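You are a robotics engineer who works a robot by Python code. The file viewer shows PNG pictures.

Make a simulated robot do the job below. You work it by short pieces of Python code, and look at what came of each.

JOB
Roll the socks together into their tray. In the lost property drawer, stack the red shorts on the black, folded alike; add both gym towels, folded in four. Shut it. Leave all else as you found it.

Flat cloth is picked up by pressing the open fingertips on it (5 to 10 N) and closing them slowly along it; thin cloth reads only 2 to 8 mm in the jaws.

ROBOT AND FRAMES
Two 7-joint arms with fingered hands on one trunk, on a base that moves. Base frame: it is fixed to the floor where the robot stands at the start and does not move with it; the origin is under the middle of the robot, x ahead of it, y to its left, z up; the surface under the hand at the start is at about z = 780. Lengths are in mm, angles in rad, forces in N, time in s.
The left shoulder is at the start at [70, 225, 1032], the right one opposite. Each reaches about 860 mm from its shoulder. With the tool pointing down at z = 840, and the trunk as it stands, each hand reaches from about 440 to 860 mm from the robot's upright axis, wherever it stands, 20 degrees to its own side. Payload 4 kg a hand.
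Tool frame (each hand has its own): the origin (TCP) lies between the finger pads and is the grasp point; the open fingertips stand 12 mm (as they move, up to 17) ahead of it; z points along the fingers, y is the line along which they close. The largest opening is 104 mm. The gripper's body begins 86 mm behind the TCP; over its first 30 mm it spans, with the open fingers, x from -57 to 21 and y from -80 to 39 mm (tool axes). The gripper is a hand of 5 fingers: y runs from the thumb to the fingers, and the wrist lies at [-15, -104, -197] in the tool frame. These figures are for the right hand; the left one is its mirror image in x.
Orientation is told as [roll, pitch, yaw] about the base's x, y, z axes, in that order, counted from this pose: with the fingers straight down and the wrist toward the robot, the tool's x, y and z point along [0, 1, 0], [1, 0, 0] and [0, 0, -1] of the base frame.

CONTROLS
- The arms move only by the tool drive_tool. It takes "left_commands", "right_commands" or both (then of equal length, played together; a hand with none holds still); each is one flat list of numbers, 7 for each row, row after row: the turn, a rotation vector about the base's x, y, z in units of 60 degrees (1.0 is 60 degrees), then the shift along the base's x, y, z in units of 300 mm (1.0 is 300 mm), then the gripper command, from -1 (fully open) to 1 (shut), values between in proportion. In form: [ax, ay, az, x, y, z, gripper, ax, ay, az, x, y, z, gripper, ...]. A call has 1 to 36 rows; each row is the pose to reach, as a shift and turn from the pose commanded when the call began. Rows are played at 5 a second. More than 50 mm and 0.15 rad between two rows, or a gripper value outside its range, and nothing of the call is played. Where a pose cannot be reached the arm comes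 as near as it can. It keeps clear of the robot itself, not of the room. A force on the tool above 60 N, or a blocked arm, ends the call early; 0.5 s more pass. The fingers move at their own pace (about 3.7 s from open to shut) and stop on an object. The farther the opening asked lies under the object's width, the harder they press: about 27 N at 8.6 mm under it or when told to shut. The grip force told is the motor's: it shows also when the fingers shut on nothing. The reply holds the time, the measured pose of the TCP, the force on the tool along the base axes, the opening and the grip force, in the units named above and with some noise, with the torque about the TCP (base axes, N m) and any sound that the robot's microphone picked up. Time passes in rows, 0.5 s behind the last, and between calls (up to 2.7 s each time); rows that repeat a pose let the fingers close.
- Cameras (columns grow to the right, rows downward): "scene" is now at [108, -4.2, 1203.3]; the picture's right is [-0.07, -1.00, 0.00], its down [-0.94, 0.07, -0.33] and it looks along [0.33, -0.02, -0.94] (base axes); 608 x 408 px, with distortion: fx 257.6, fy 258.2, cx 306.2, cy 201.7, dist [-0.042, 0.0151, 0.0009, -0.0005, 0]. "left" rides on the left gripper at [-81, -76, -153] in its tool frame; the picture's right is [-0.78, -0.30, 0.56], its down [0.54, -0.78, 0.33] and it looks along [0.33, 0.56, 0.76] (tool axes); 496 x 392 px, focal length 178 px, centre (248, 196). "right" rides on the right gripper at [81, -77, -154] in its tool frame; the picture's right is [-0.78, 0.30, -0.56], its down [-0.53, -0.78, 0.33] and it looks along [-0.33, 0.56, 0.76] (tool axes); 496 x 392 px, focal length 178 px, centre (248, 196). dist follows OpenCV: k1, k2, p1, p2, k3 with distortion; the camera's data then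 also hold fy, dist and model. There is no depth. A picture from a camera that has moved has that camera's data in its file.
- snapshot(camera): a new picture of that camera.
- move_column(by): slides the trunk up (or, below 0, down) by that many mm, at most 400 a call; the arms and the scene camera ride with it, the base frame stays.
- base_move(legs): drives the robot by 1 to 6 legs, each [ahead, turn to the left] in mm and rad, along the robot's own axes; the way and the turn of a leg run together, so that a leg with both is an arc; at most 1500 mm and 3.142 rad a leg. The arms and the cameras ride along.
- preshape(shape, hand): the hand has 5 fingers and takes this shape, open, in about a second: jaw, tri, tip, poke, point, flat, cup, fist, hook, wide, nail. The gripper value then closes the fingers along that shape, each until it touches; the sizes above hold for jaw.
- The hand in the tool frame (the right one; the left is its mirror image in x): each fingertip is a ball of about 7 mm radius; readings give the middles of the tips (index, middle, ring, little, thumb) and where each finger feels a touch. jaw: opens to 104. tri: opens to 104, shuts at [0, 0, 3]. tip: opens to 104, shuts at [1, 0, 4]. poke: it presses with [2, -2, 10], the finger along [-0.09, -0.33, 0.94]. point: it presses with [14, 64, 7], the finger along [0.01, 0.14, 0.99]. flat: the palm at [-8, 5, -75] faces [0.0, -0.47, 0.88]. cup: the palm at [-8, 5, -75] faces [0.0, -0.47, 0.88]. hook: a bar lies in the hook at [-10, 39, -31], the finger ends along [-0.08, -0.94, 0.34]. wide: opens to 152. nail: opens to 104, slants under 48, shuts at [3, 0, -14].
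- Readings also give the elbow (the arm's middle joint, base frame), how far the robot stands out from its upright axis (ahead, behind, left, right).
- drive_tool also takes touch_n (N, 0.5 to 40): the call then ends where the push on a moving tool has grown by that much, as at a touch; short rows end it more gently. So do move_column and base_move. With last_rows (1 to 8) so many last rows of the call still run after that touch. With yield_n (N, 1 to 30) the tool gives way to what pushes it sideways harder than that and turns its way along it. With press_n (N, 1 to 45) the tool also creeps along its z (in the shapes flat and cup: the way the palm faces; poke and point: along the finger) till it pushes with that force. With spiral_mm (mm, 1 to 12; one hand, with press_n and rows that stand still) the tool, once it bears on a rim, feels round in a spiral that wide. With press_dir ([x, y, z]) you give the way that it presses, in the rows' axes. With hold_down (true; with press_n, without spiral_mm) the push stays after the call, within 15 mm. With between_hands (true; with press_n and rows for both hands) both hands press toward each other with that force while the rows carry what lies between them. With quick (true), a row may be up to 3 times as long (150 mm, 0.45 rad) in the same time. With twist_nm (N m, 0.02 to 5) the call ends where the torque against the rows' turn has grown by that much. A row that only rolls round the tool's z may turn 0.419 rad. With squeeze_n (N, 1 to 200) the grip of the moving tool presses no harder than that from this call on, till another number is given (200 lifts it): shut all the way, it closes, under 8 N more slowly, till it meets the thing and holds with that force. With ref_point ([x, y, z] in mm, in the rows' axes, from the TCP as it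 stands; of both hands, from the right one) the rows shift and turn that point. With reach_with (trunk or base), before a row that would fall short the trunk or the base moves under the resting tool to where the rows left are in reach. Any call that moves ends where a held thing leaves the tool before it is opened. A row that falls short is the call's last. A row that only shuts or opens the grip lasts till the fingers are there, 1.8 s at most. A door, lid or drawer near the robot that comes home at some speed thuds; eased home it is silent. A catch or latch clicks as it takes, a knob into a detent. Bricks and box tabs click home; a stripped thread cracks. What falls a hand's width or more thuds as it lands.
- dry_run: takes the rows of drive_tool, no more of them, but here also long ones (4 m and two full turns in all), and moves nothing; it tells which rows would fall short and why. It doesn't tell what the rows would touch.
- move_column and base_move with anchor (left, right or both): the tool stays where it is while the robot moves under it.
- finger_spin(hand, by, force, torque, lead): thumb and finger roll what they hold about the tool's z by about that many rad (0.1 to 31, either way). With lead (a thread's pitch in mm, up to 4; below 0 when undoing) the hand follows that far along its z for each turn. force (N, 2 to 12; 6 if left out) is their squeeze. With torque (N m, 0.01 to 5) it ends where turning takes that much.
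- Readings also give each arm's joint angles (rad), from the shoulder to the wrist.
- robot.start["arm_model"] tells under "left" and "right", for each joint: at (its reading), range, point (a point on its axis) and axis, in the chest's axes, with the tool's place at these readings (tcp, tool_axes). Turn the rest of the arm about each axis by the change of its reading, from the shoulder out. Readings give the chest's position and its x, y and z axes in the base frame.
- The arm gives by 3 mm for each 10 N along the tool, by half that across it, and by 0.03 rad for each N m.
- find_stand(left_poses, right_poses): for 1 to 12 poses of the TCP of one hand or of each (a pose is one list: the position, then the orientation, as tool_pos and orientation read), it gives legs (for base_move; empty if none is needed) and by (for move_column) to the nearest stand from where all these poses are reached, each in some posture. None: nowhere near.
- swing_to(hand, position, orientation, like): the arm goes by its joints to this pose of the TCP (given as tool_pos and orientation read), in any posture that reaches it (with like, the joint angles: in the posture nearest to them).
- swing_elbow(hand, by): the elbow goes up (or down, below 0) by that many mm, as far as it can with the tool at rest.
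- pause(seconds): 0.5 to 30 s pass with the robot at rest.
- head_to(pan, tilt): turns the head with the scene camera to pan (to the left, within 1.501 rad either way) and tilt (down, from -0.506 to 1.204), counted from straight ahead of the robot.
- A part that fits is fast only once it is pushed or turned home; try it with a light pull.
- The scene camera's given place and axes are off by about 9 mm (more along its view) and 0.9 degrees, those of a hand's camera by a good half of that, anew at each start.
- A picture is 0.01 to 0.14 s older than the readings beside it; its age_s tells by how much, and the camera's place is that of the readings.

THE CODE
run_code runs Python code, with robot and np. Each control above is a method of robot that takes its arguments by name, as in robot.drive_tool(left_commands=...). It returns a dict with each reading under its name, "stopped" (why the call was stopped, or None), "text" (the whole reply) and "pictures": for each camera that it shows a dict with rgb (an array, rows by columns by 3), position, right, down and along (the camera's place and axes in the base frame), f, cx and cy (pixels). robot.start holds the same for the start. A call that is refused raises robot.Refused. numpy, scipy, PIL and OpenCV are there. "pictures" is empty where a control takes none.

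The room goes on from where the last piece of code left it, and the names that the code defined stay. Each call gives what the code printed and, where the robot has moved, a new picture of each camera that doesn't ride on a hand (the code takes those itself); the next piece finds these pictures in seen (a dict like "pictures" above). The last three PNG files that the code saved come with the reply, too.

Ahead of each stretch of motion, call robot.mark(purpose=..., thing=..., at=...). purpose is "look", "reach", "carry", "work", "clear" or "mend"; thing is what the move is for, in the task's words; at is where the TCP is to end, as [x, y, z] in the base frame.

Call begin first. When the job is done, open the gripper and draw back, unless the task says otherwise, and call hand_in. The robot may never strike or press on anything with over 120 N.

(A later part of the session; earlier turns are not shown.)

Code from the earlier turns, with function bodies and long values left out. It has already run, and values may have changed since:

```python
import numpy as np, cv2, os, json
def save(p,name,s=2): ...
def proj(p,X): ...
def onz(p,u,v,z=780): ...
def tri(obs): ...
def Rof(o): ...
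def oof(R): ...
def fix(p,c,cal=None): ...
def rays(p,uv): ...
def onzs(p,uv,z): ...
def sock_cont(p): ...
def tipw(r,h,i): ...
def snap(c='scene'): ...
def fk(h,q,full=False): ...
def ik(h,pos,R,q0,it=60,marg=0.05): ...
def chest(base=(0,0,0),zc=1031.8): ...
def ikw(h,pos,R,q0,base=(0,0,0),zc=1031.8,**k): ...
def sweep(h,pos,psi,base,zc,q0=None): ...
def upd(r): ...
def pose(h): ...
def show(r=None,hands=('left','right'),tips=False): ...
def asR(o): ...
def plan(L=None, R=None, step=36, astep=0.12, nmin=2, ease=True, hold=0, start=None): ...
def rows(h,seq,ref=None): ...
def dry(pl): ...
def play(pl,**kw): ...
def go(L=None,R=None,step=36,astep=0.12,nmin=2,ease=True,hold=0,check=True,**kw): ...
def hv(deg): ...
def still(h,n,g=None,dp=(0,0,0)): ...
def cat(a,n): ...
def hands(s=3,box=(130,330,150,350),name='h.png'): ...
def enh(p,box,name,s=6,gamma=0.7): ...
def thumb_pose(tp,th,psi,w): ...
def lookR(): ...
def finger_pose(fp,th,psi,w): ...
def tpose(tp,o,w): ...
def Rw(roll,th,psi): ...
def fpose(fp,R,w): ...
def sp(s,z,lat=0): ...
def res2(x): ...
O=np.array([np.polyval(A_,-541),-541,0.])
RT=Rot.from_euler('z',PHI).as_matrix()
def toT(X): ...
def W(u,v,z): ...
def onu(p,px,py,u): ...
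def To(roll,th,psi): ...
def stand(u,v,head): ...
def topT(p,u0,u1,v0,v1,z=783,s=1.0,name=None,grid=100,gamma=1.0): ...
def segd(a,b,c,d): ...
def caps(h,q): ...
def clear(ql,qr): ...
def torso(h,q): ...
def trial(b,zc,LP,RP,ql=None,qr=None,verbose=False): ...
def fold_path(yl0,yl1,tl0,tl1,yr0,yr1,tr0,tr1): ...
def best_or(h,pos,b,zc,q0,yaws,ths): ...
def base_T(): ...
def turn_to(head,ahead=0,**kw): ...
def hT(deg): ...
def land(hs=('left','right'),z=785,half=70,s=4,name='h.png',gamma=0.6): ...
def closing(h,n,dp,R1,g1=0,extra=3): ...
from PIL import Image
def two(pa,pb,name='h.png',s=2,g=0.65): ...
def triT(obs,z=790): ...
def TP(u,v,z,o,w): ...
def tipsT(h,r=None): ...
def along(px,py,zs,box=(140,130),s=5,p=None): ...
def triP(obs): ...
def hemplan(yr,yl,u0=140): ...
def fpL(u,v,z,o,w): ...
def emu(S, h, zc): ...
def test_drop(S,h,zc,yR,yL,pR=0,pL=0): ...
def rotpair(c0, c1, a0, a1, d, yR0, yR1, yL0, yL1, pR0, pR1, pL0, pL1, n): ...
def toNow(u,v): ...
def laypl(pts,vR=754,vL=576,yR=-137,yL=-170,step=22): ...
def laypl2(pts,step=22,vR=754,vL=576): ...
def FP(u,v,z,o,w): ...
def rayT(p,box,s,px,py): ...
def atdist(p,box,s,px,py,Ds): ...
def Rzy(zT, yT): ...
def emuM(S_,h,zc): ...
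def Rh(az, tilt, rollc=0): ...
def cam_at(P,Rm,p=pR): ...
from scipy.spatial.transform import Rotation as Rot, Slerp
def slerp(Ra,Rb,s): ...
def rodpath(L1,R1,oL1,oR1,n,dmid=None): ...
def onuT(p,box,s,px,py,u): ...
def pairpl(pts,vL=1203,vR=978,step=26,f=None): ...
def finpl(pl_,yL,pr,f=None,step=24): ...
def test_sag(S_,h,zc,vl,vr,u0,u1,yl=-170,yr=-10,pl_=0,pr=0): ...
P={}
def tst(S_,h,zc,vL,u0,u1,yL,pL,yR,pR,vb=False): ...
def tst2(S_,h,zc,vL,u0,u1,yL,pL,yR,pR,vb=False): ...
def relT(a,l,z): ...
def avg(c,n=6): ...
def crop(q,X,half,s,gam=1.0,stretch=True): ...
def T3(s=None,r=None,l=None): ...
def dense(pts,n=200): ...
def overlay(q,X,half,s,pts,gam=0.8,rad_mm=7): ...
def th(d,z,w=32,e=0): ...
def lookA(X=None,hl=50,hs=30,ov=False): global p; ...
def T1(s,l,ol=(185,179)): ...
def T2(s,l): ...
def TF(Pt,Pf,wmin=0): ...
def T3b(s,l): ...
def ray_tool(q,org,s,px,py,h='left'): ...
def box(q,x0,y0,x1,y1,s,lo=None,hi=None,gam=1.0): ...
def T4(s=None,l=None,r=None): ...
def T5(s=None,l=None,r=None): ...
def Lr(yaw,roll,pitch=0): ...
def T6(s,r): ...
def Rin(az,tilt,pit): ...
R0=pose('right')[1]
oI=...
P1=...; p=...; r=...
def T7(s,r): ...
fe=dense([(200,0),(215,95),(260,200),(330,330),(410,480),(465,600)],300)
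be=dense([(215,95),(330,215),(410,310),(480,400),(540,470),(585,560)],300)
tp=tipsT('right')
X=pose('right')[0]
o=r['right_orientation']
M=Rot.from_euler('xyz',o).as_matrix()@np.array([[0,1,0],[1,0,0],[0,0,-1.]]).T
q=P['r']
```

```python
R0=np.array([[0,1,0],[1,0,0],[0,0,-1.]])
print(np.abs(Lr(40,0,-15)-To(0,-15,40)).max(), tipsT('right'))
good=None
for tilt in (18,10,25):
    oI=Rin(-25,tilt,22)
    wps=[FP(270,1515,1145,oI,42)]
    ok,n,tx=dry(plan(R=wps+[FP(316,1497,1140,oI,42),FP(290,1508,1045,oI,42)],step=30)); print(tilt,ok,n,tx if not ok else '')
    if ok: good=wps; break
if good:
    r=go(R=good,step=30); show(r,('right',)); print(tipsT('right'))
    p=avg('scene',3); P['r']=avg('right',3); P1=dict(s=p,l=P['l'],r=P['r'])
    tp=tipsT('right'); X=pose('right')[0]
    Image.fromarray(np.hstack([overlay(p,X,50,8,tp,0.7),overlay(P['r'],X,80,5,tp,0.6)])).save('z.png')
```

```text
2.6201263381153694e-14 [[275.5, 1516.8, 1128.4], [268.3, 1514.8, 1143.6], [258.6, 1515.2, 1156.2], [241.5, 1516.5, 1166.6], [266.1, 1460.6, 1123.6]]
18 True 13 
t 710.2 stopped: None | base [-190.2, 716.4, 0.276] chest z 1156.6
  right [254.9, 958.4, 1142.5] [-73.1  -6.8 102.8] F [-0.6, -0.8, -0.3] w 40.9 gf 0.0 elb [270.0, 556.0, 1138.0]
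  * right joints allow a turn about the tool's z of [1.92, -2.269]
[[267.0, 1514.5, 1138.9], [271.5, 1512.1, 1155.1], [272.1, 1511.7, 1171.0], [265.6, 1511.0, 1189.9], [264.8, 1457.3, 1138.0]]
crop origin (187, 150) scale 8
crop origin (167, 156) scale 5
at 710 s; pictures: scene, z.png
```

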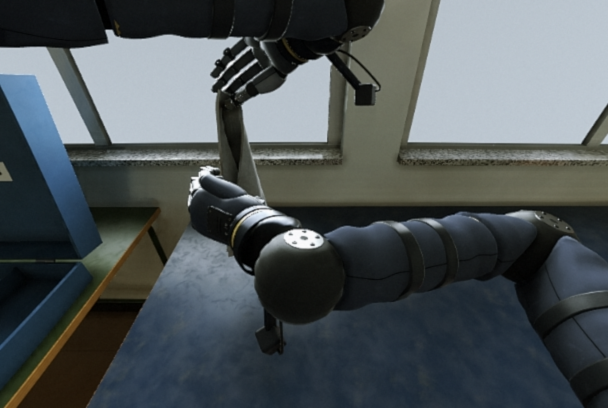

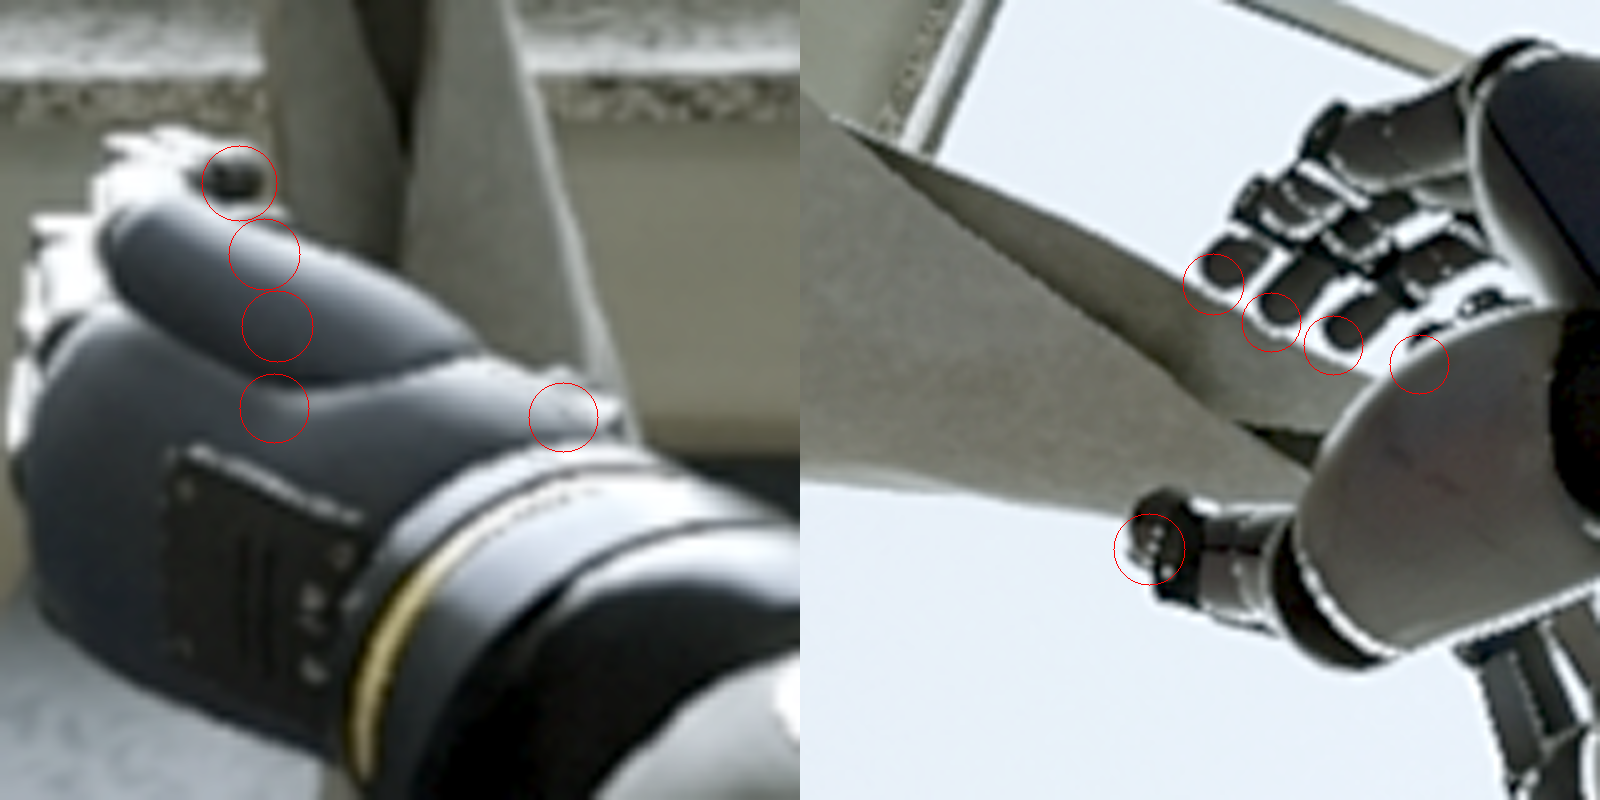

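```python
def lookR(hs=50,hr=80):
    global p,P1
    p=avg('scene',2); P['r']=avg('right',2); P1=dict(s=p,l=P['l'],r=P['r'])
    tp=tipsT('right'); X=pose('right')[0]
    Image.fromarray(np.hstack([overlay(p,X,hs,400//hs,tp,0.7),overlay(P['r'],X,hr,400//hr,tp,0.6)])).save('z.png')
r=go(R=[FP(291,1507.5,1145,oI,42),FP(314,1498,1140,oI,42)],step=8); show(r,('right',)); print(tipsT('right')); lookR(50,100)
```

```text
t 712.2 stopped: None | base [-190.2, 716.4, 0.276] chest z 1156.6
  right [302.8, 956.1, 1138.1] [-73.2  -6.8 102.8] F [-3.1, -0.9, 0.1] w 40.9 gf 0.0 elb [271.0, 529.0, 1131.0]
  * right joints allow a turn about the tool's z of [1.92, -2.443]
[[312.3, 1498.6, 1134.6], [316.7, 1496.2, 1150.7], [317.3, 1495.8, 1166.7], [310.7, 1495.1, 1185.5], [310.0, 1441.4, 1133.7]]
crop origin (203, 136) scale 8
crop origin (148, 136) scale 4
at 713 s; pictures: scene, z.png
```

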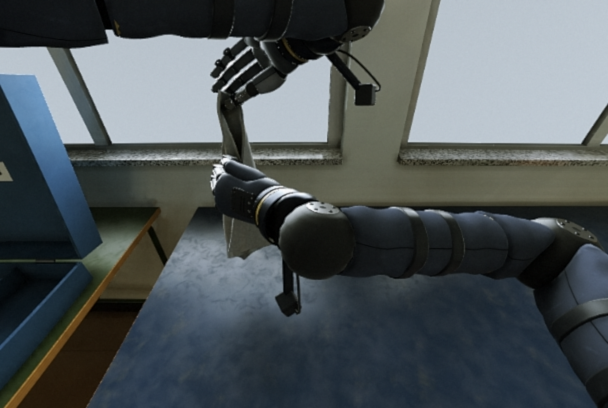

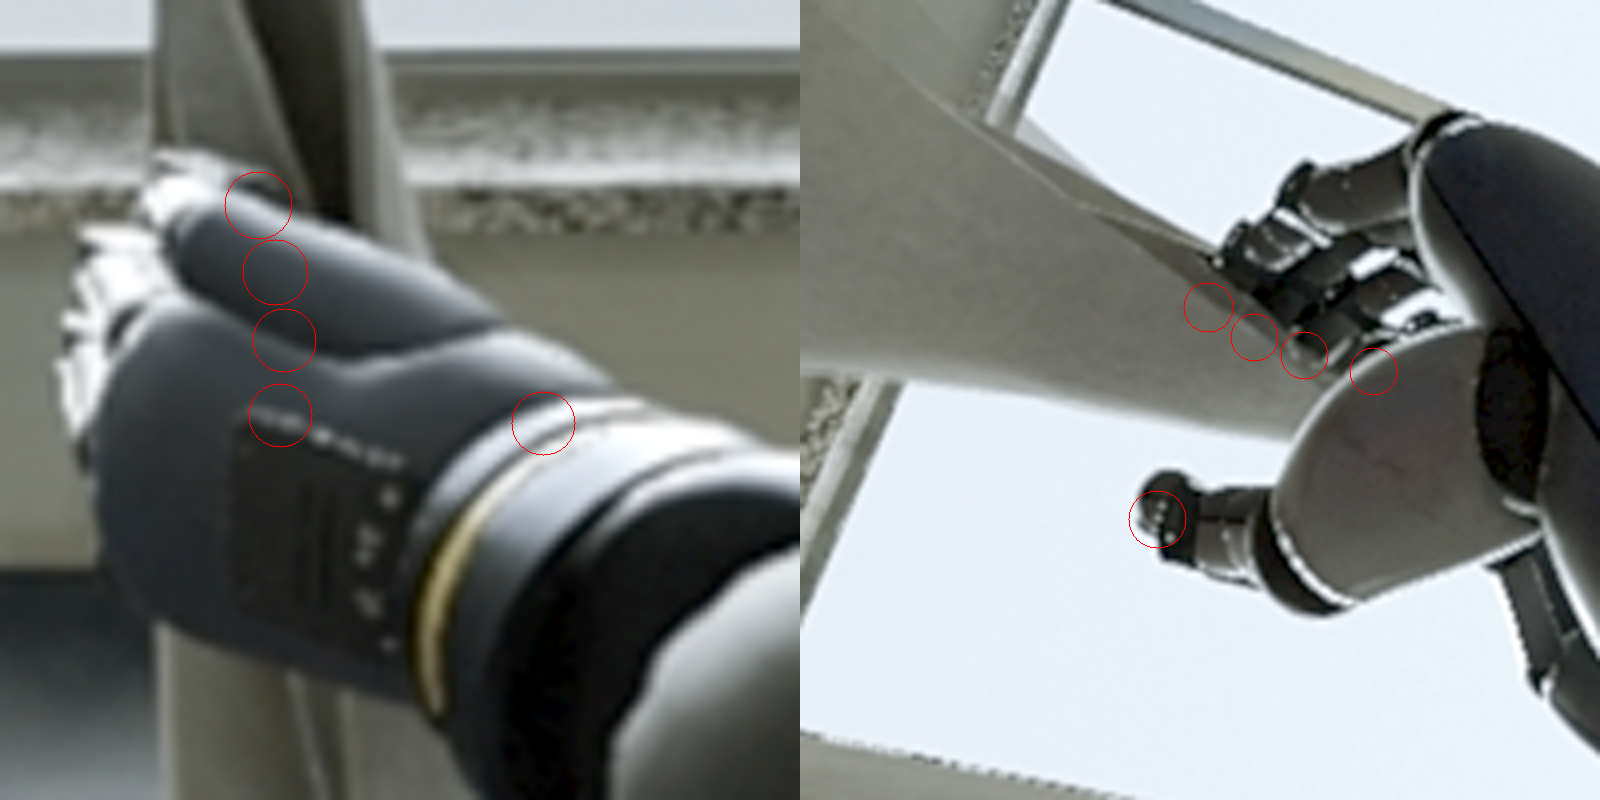

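```python
p=avg('scene',3); P['r']=avg('right',3); P['l']=avg('left',3); P1=dict(s=p,l=P['l'],r=P['r'])
Image.fromarray(np.hstack([box(p,195,85,305,275,4.5,15,160),box(P['r'],60,80,310,290,855/210,10,150)[:855]])).save('z.png')
Image.fromarray(box(P['l'],200,100,496,330,4,10,170)).save('z2.png')
```

```text
at 716 s; pictures: z.png, z2.png
```

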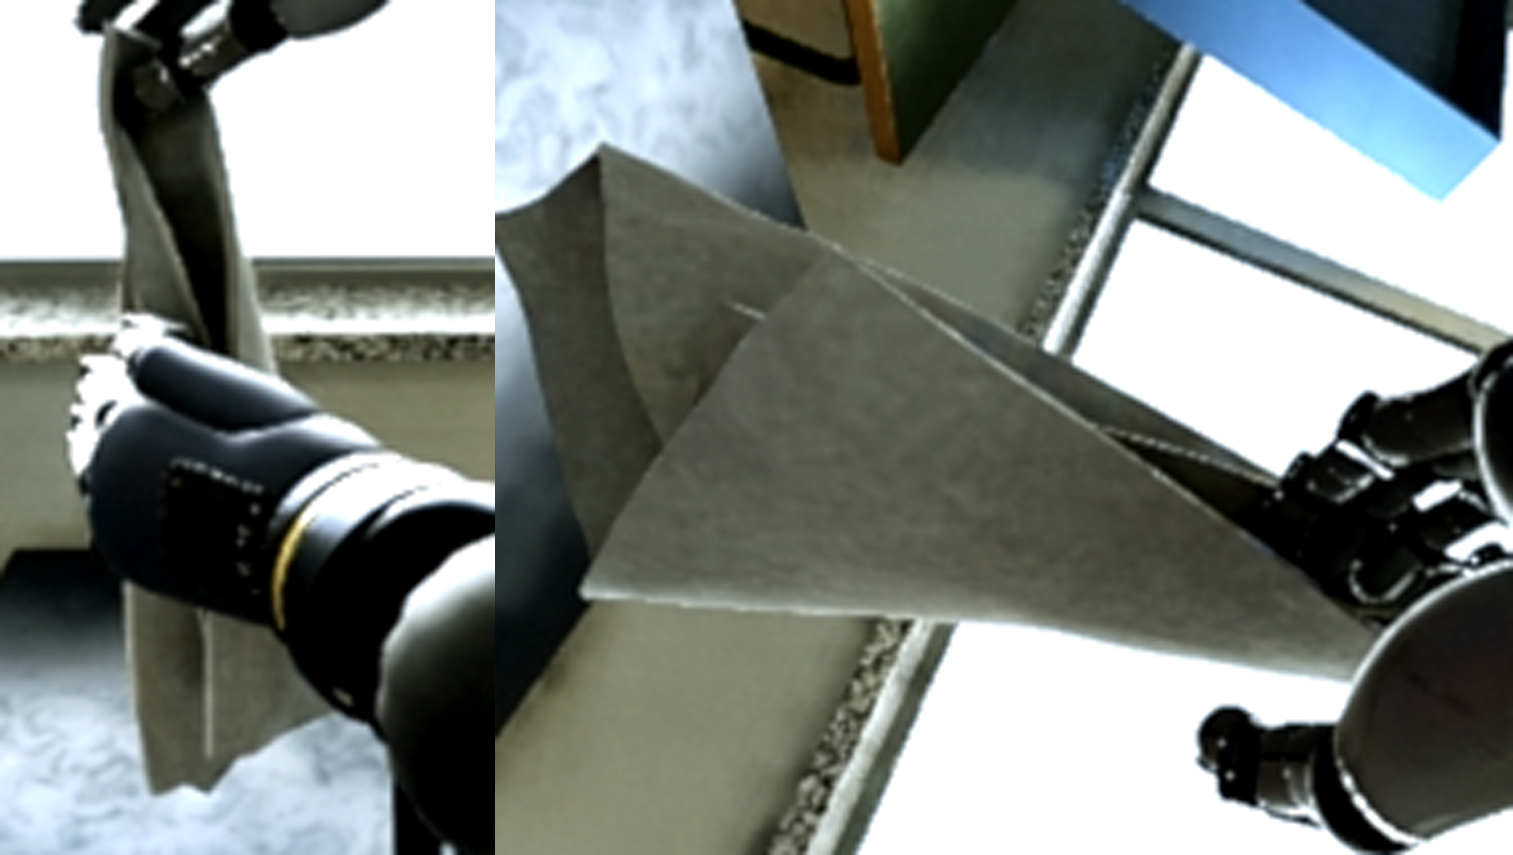

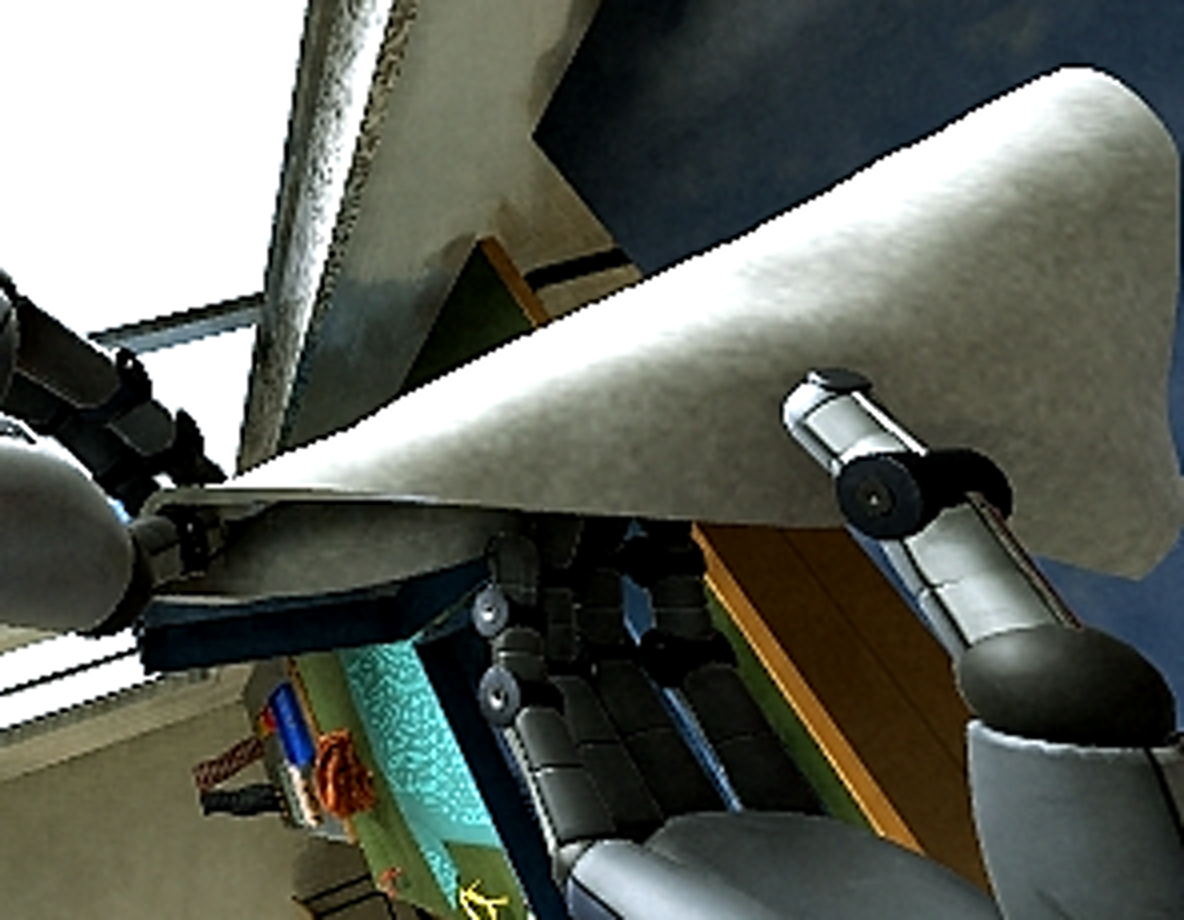

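```python
def T8(s=None,r=None,l=None):
    obs=[]
    if s: obs.append((P1['s'],(195,85),4.5,s))
    if r: obs.append((P1['r'],(60,80),855/210,(r[0]-2,r[1]+10)))
    if l: obs.append((P1['l'],(200,100),4,(l[0]-1,l[1]+12)))
    return triP(obs)
print('front corner',T8(s=(210,760),r=(342,254)),T8(r=(342,254),l=(1140,578)),T8(s=(210,760),l=(1140,578)))
print('back corner',T8(s=(153,795),r=(108,147)),T8(s=(208,792),r=(108,147)))
print('low',T8(s=(208,792),r=(0,215)),T8(s=(153,795),r=(0,215)))
fe=dense([(342,254),(420,310),(520,375),(610,430),(720,505),(880,630)],300)
for l in [(1040,555),(840,530),(700,522),(550,510)]:
    best=min(((T8(r=tuple(q),l=l),q) for q in fe),key=lambda x:x[0][1][0]); print('edge',l,best[1].round(),best[0])
lo=dense([(342,254),(280,305),(220,375),(165,450),(120,520),(90,595)],300)
for l in [(1170,550),(1180,490),(1168,420),(1178,300),(1178,170)]:
    best=min(((T8(r=tuple(q),l=l),q) for q in lo),key=lambda x:x[0][1][0]); print('lower',l,best[1].round(),best[0])
Image.fromarray(np.hstack([box(p,215,210,275,270,13,15,130),box(P['r'],70,100,200,230,6,10,120)])).save('z.png')
```

```text
front corner (array([ 254.1, 1496.1, 1032.7]), [0.8, 0.8]) (array([ 254.3, 1496. , 1031.5]), [1.2, 1.2]) (array([ 254.9, 1495.1, 1031.9]), [0.8, 0.8])
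back corner (array([ 336.6, 1558.1,  919.3]), [0.9, 0.9]) (array([ 280.2, 1513.1,  976.2]), [7.0, 7.0])
low (array([ 372.1, 1543.3,  880.9]), [1.7, 1.7]) (array([ 465.4, 1604.4,  785.5]), [9.4, 9.4])
edge (1040, 555) [435. 320.] (array([ 267.2, 1498.2, 1046.9]), [0.0, 0.0])
edge (840, 530) [652. 458.] (array([ 289.6, 1496.1, 1096.4]), [0.0, 0.0])
edge (700, 522) [793. 559.] (array([ 302.6, 1488.1, 1138.4]), [0.0, 0.0])
edge (550, 510) [880. 630.] (array([ 318.5, 1484.7, 1173.8]), [2.8, 2.8])
lower (1170, 550) [289. 296.] (array([ 258.8, 1487.7, 1026.5]), [0.1, 0.1])
lower (1180, 490) [242. 348.] (array([ 270.7, 1480.7, 1018.4]), [0.0, 0.0])
lower (1168, 420) [205. 394.] (array([ 286.7, 1476. , 1009. ]), [0.0, 0.0])
lower (1178, 300) [141. 485.] (array([ 312.7, 1461.5,  994.6]), [0.0, 0.0])
lower (1178, 170) [ 96. 576.] (array([ 342.4, 1445.2,  981.9]), [0.0, 0.0])
at 716 s; pictures: z.png
```

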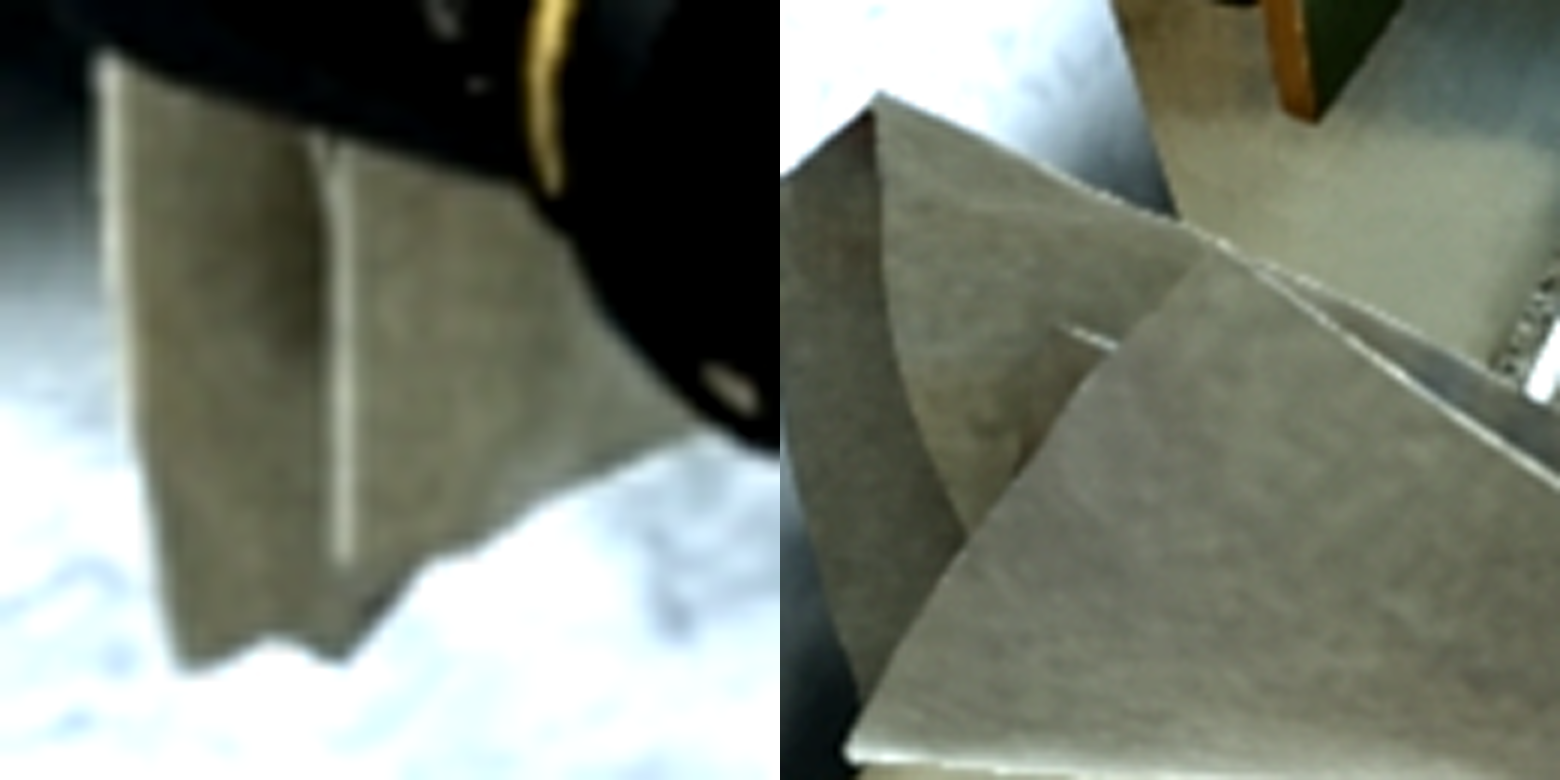

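```python
oI2=Rin(-27,14,14)
r=go(R=[FP(305,1499,1096,oI,42),FP(291,1493,1043,oI2,42)],step=13); show(r,('right',)); print(tipsT('right'))
```

```text
t 718.4 stopped: None | base [-190.2, 716.4, 0.276] chest z 1157.8
  right [278.1, 943.9, 1042.4] [-76.6  -3.3  93.2] F [-1.3, -1.1, 1.7] w 40.9 gf 0.0 elb [257.0, 562.0, 1069.0]
  * right joints allow a turn about the tool's z of [1.92, -2.269]
[[290.1, 1492.5, 1037.3], [293.4, 1490.7, 1053.7], [293.2, 1491.3, 1069.7], [285.8, 1493.1, 1088.2], [278.0, 1436.6, 1039.9]]
at 719 s; pictures: scene
```

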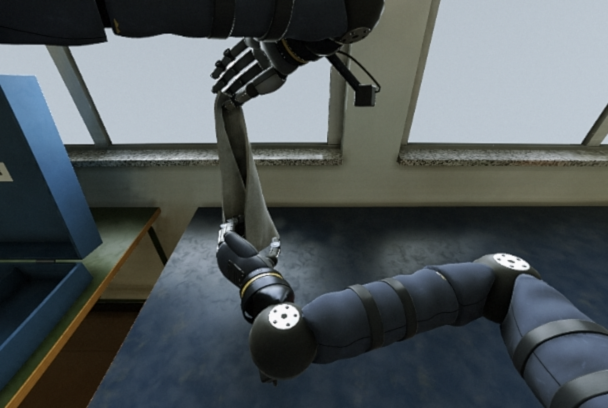

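```python
lookR(50,80); P['l']=avg('left',2); Image.fromarray(box(P['l'],296,100,496,330,4,10,170)).save('z2.png')
```

```text
crop origin (209, 189) scale 8
crop origin (167, 157) scale 5
at 722 s; pictures: z.png, z2.png
```

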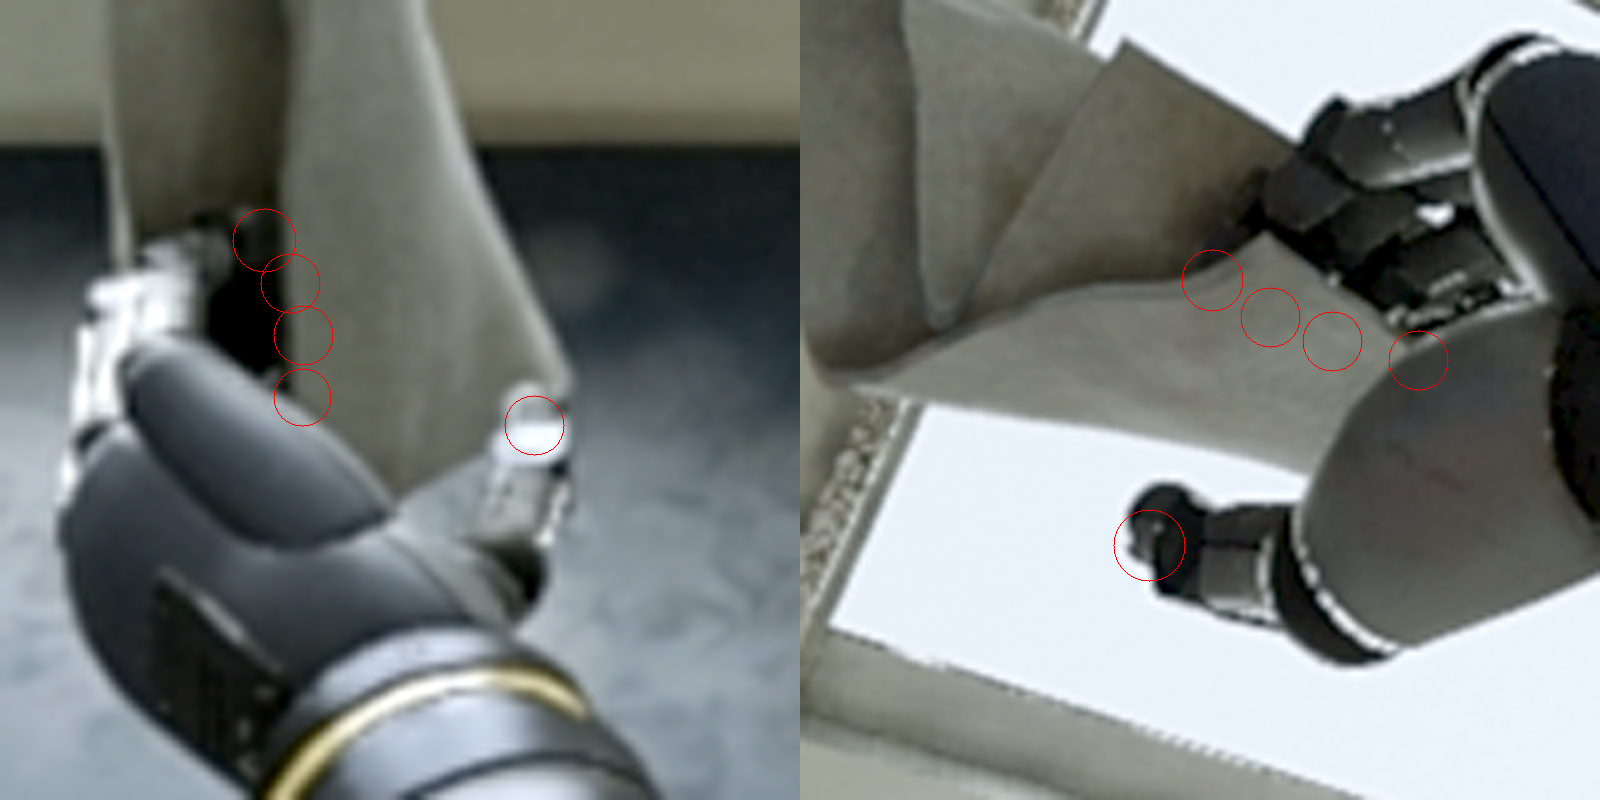

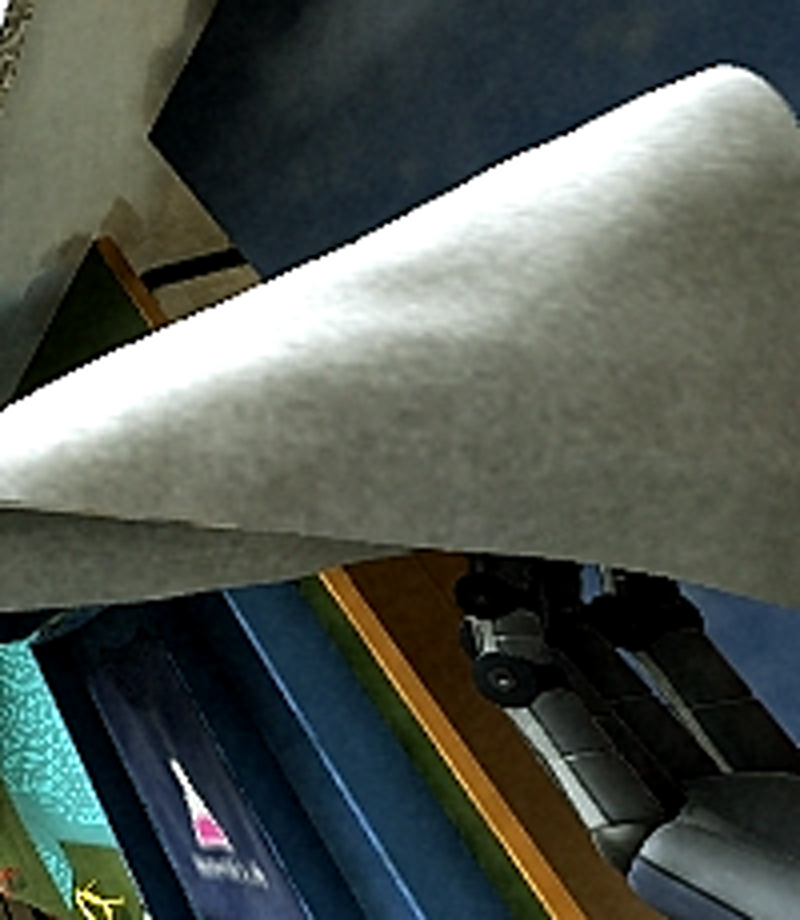

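```python
for nm,pt in dict(corner=(467,232),up1=(540,288),up2=(600,340),lo1=(420,272),lo2=(340,290),lo3=(250,295)).items():
    o,d=ray_tool(P1['r'],(167,157),5,pt[0]-8,pt[1]+10,'right')
    print(nm,[ (o+d*(y-o[1])/d[1]).round() for y in (4,10,16)])
```

```text
corner [array([ 28.,   4., -52.]), array([ 24.,  10., -43.]), array([ 19.,  16., -35.])]
up1 [array([ 12.,   4., -50.]), array([  6.,  10., -42.]), array([ -0.,  16., -33.])]
up2 [array([ -5.,   4., -48.]), array([-12.,  10., -39.]), array([-19.,  16., -30.])]
lo1 [array([ 25.,   4., -34.]), array([ 20.,  10., -24.]), array([ 15.,  16., -15.])]
lo2 [array([ 29.,   4., -13.]), array([24., 10., -2.]), array([20., 16., 10.])]
lo3 [array([38.,  4.,  9.]), array([34., 10., 22.]), array([30., 16., 36.])]
at 722 s; pictures: none, as the robot has not moved
```

```python
pp,Rm=pose('right')
r=play({'right':closing('right',9,12*Rm[:,1]-14*Rm[:,2],Rm)},squeeze_n=18); show(r,('right',)); print(r['right_fingertips']); lookR(50,80)
print(np.linalg.norm(pose('left')[0]-pose('right')[0]))
```

```text
t 726.6 stopped: None | base [-190.2, 716.4, 0.276] chest z 1157.8
  right [264.1, 955.8, 1045.9] [-76.5  -3.3  93.2] F [-0.2, -1.7, -1.0] w 4.9 gf 17.4 elb [254.0, 581.0, 1071.0]
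  * left_mean force [0.77, 0.17, 1.26]
  * right_mean force [-0.21, -1.73, -0.92]
  * right joints allow a turn about the tool's z of [1.92, -2.094]
[[7.1, 9.2, 3.9], [-10.9, 6.9, 3.4], [-27.1, 3.9, -0.2], [-42.7, 5.8, -12.5], [0.5, -6.0, 0.5]]
crop origin (200, 192) scale 8
crop origin (167, 156) scale 5
233.38350413000475
at 728 s; pictures: scene, z.png
```

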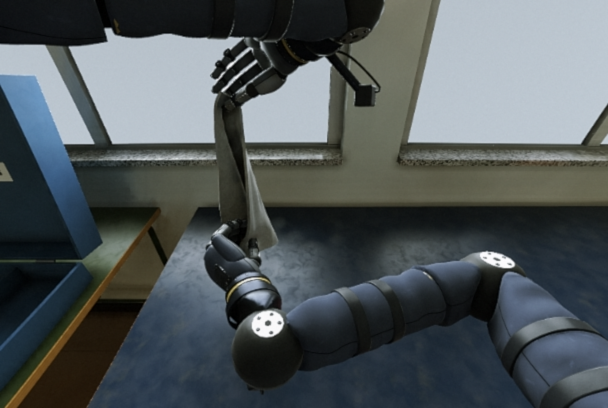

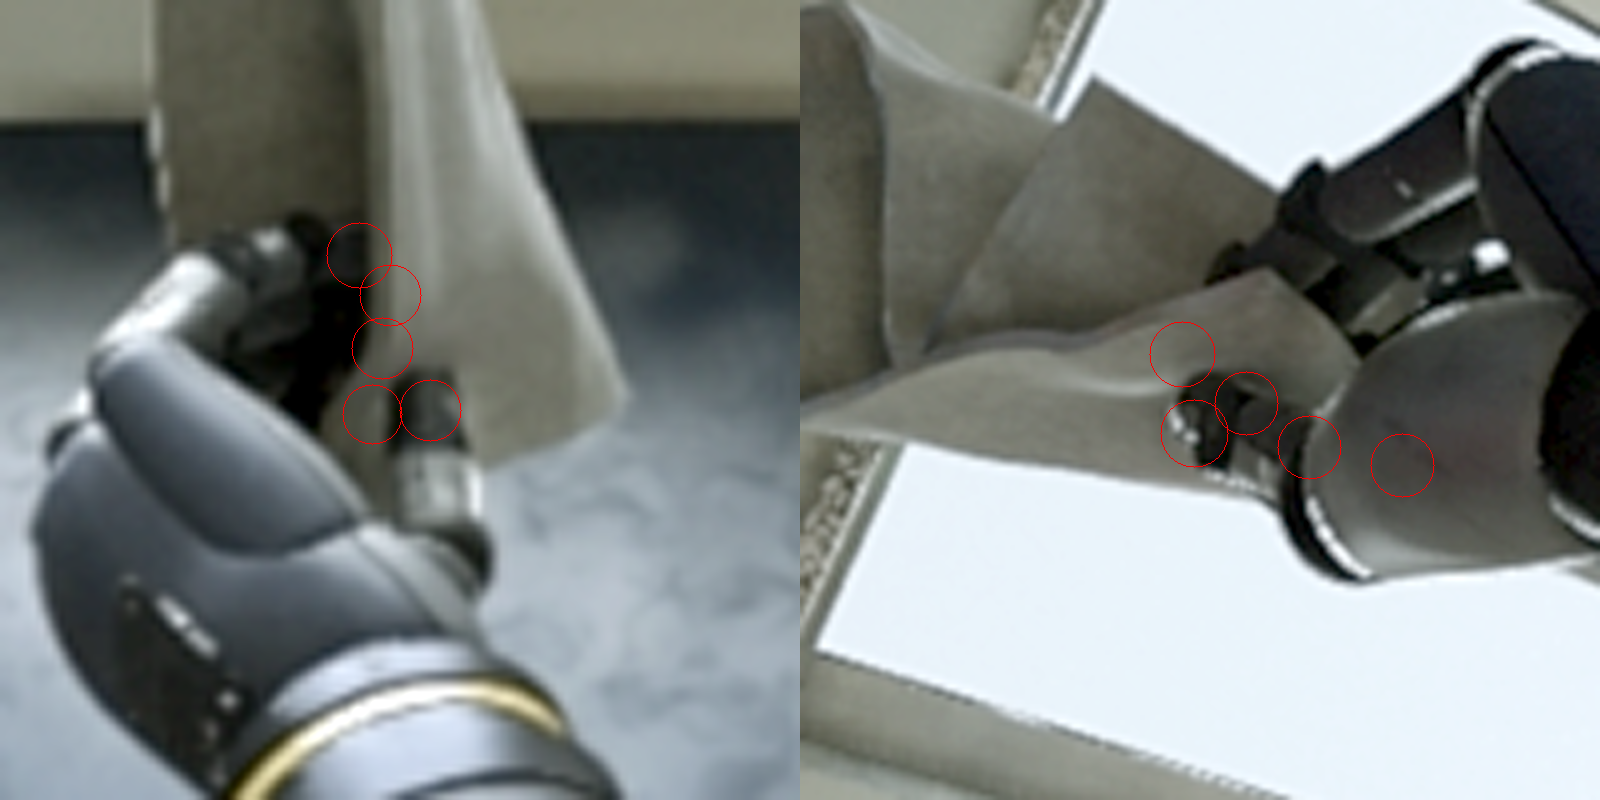

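```python
a0=toT(pose('left')[0]); b0=toT(pose('right')[0]); RL0=pose('left')[1]; RR0=pose('right')[1]
RL1=To(0,-4,-90); RR1=To(0,-4,90)
m0=(a0+b0)/2; m1=np.array([275,1400,1105.]); d0=(a0-b0)/np.linalg.norm(a0-b0); d1=np.array([1,0,0.])
def arc(d0,d1,f):
    w=np.arccos(d0@d1); return (np.sin((1-f)*w)*d0+np.sin(f*w)*d1)/np.sin(w)
Lw=[];Rw_=[]
for f in (0.25,0.5,0.75,1):
    m=m0+(m1-m0)*f; d=arc(d0,d1,f); D=229
    Lw.append((W(*(m+d*D/2)),slerp(RL0,RL1,f),None)); Rw_.append((W(*(m-d*D/2)),slerp(RR0,RR1,f),None))
pl=plan(L=Lw,R=Rw_,step=20,astep=0.09); ok,n,tx=dry(pl); print(ok,n,tx if not ok else '')
robot.mark(purpose='work',thing='white gym towel',at=[float(x) for x in Rw_[-1][0]])
if ok:
    r=play(pl); show(r)
    r=upd(robot.head_to(pan=0.0,tilt=0.9))
```

```text
True 23 
t 733.9 stopped: None | base [-190.2, 716.4, 0.276] chest z 1158.4
  left [400.2, 911.9, 1105.0] [  0.2  -4.3 -73.2] F [1.0, -0.7, 0.6] w 0.0 gf 18.3 elb [96.0, 1126.0, 1212.0]
  right [180.9, 846.2, 1105.1] [  0.   -3.6 106.7] F [-1.6, -1.5, 0.3] w 2.9 gf 18.1 elb [263.0, 520.0, 1078.0]
  * left joints allow a turn about the tool's z of [0.524, -3.142]
  * right joints allow a turn about the tool's z of [3.491, -2.793]
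at 735 s; pictures: scene
```

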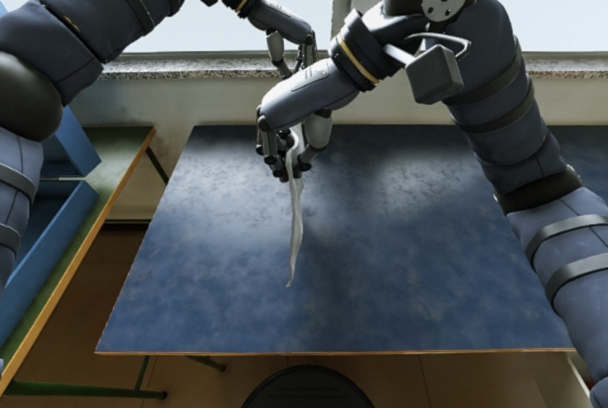

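```python
p=avg('scene',2); P['r']=avg('right',2); P['l']=avg('left',2); P1=dict(s=p,l=P['l'],r=P['r'])
Image.fromarray(box(p,170,30,440,330,3,10,190)).save('z.png')
save(np.hstack([P['l']['rgb'],P['r']['rgb']]),'h.png',1.7)
```

```text
at 737 s; pictures: z.png, h.png
```

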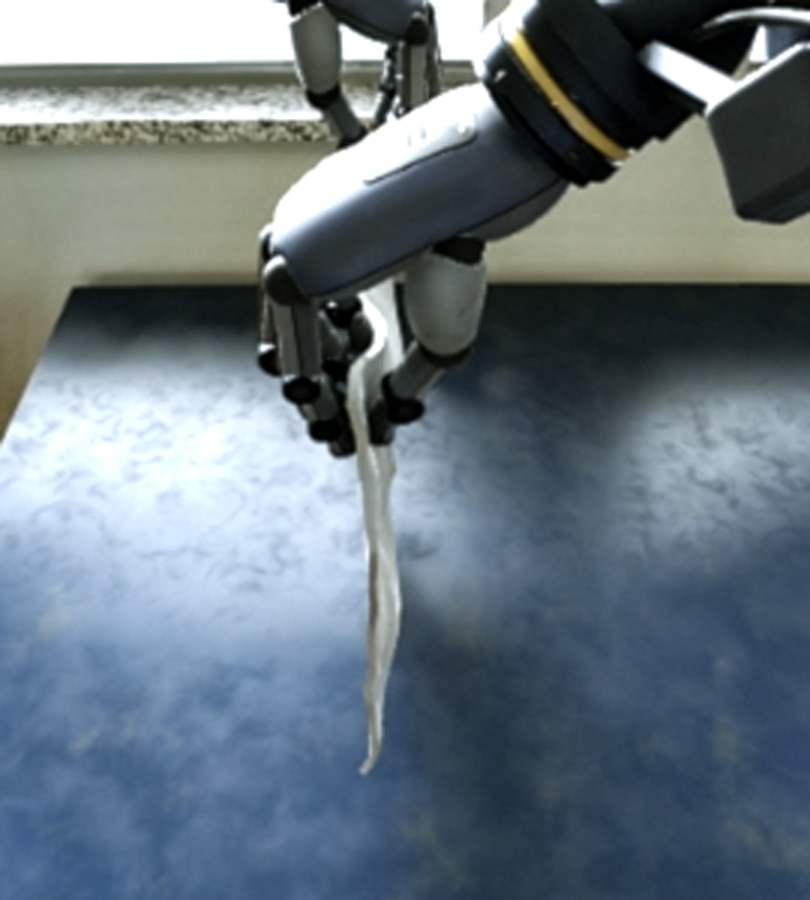

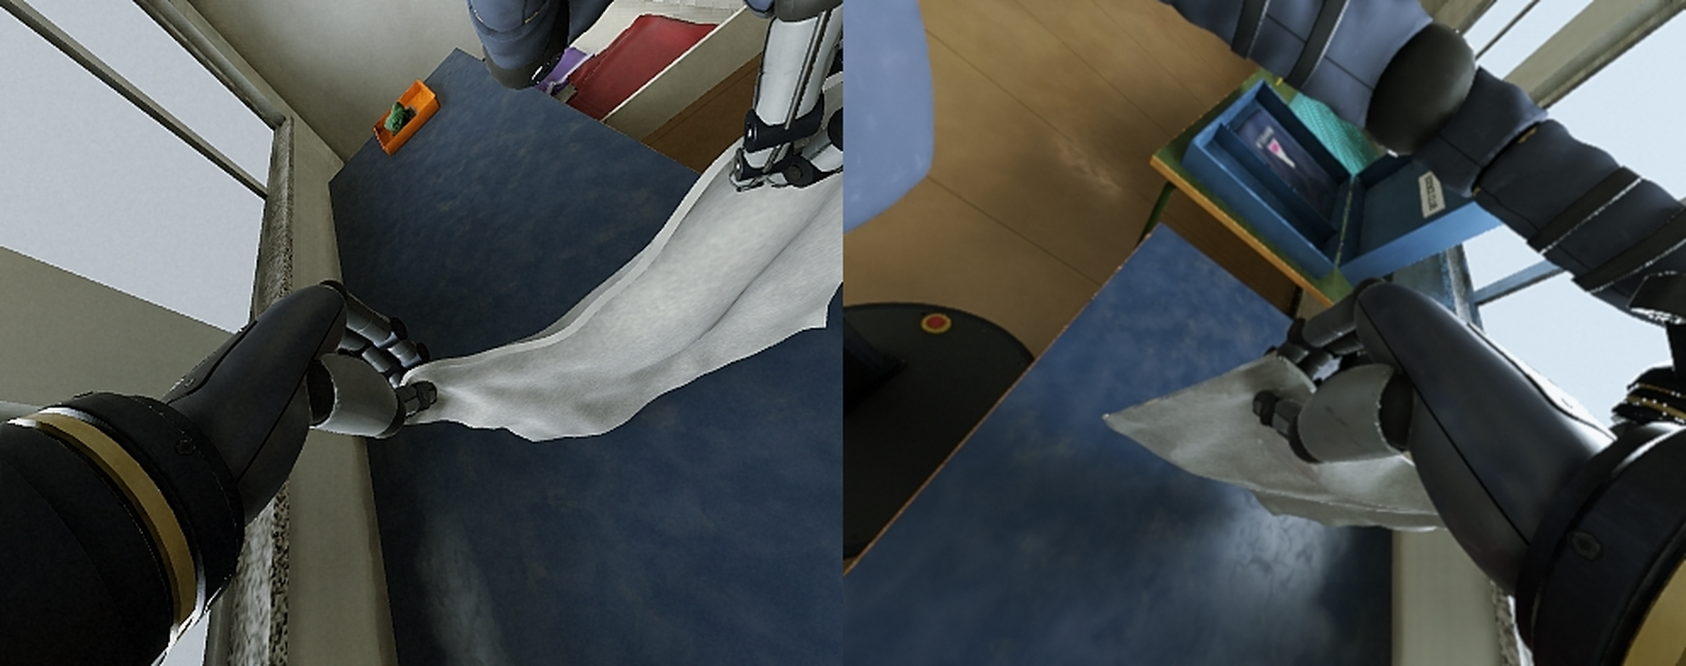

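```python
def T9(s=None,r=None,l=None):
    obs=[]
    if s: obs.append((P1['s'],(170,30),3,s))
    if r: obs.append((P1['r'],(0,0),1.7,(r[0]-843-2,r[1]+3)))
    if l: obs.append((P1['l'],(0,0),1.7,(l[0],l[1]+5)))
    return triP(obs)
print(toT(pose('left')[0]),toT(pose('right')[0]))
print('near bottom',T9(s=(362,773),r=(1104,417)),T9(s=(362,773),l=(828,326)),T9(r=(1104,417),l=(828,326)))
def onv(q,px,py,v):
    o=toT(np.array(q['position'])); X=toT(onz(q,px,py,700)); d=X-o; return (o+d*(v-o[1])/d[1]).round()
for v in (1390,1400,1410): print(v,'left far bottom',onv(P1['l'],533/1.7,445/1.7,v),onv(P1['l'],605/1.7,438/1.7,v),'right',onv(P1['r'],(1290-843)/1.7,523/1.7,v),onv(P1['r'],(1350-843)/1.7,530/1.7,v))
def sideT(q,v,u0,u1,z0,z1,s=2):
    us=np.arange(u0,u1,1/s); zs=np.arange(z1,z0,-1/s); Z,U=np.meshgrid(zs,us,indexing='ij')
    X=np.stack([U,np.full_like(U,v),Z],-1)@RT.T+O; uv=proj(q,X).astype(np.float32); im=cv2.remap(q['rgb'],uv[...,0],uv[...,1],cv2.INTER_CUBIC)
    im=(255*(im/255.)**0.7).astype(np.uint8)
    for x in range(int(np.ceil(u0/50))*50,u1,50): cv2.line(im,(int((x-u0)*s),0),(int((x-u0)*s),12),(255,255,0),1); cv2.putText(im,str(x),(int((x-u0)*s)+2,22),0,0.45,(255,255,0),1)
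    for z in range(int(np.ceil(z0/50))*50,z1,50): cv2.line(im,(0,int((z1-z)*s)),(12,int((z1-z)*s)),(255,255,0),1); cv2.putText(im,str(z),(14,int((z1-z)*s)),0,0.45,(255,255,0),1)
    return im
Image.fromarray(np.hstack([sideT(P1['l'],1400,80,480,760,1170),sideT(P1['r'],1400,80,480,760,1170)])).save('z.png')
```

```text
[ 389.50524705 1400.18713238 1104.8       ] [ 160.1634059  1399.96376134 1105.        ]
near bottom (array([ 101.8, 1411.5,  845.4]), [2.7, 2.7]) (array([ 103.4, 1416.7,  842.7]), [2.7, 2.7]) (array([  99.5, 1414.7,  831.3]), [3.3, 3.3])
1390 left far bottom [ 412. 1390.  789.] [ 331. 1390.  606.] right [ 409. 1390.  839.] [ 407. 1390.  956.]
1400 left far bottom [ 401. 1400.  835.] [ 328. 1400.  669.] right [ 458. 1400.  778.] [ 456. 1400.  912.]
1410 left far bottom [ 390. 1410.  880.] [ 325. 1410.  733.] right [ 508. 1410.  718.] [ 505. 1410.  869.]
at 737 s; pictures: z.png
```

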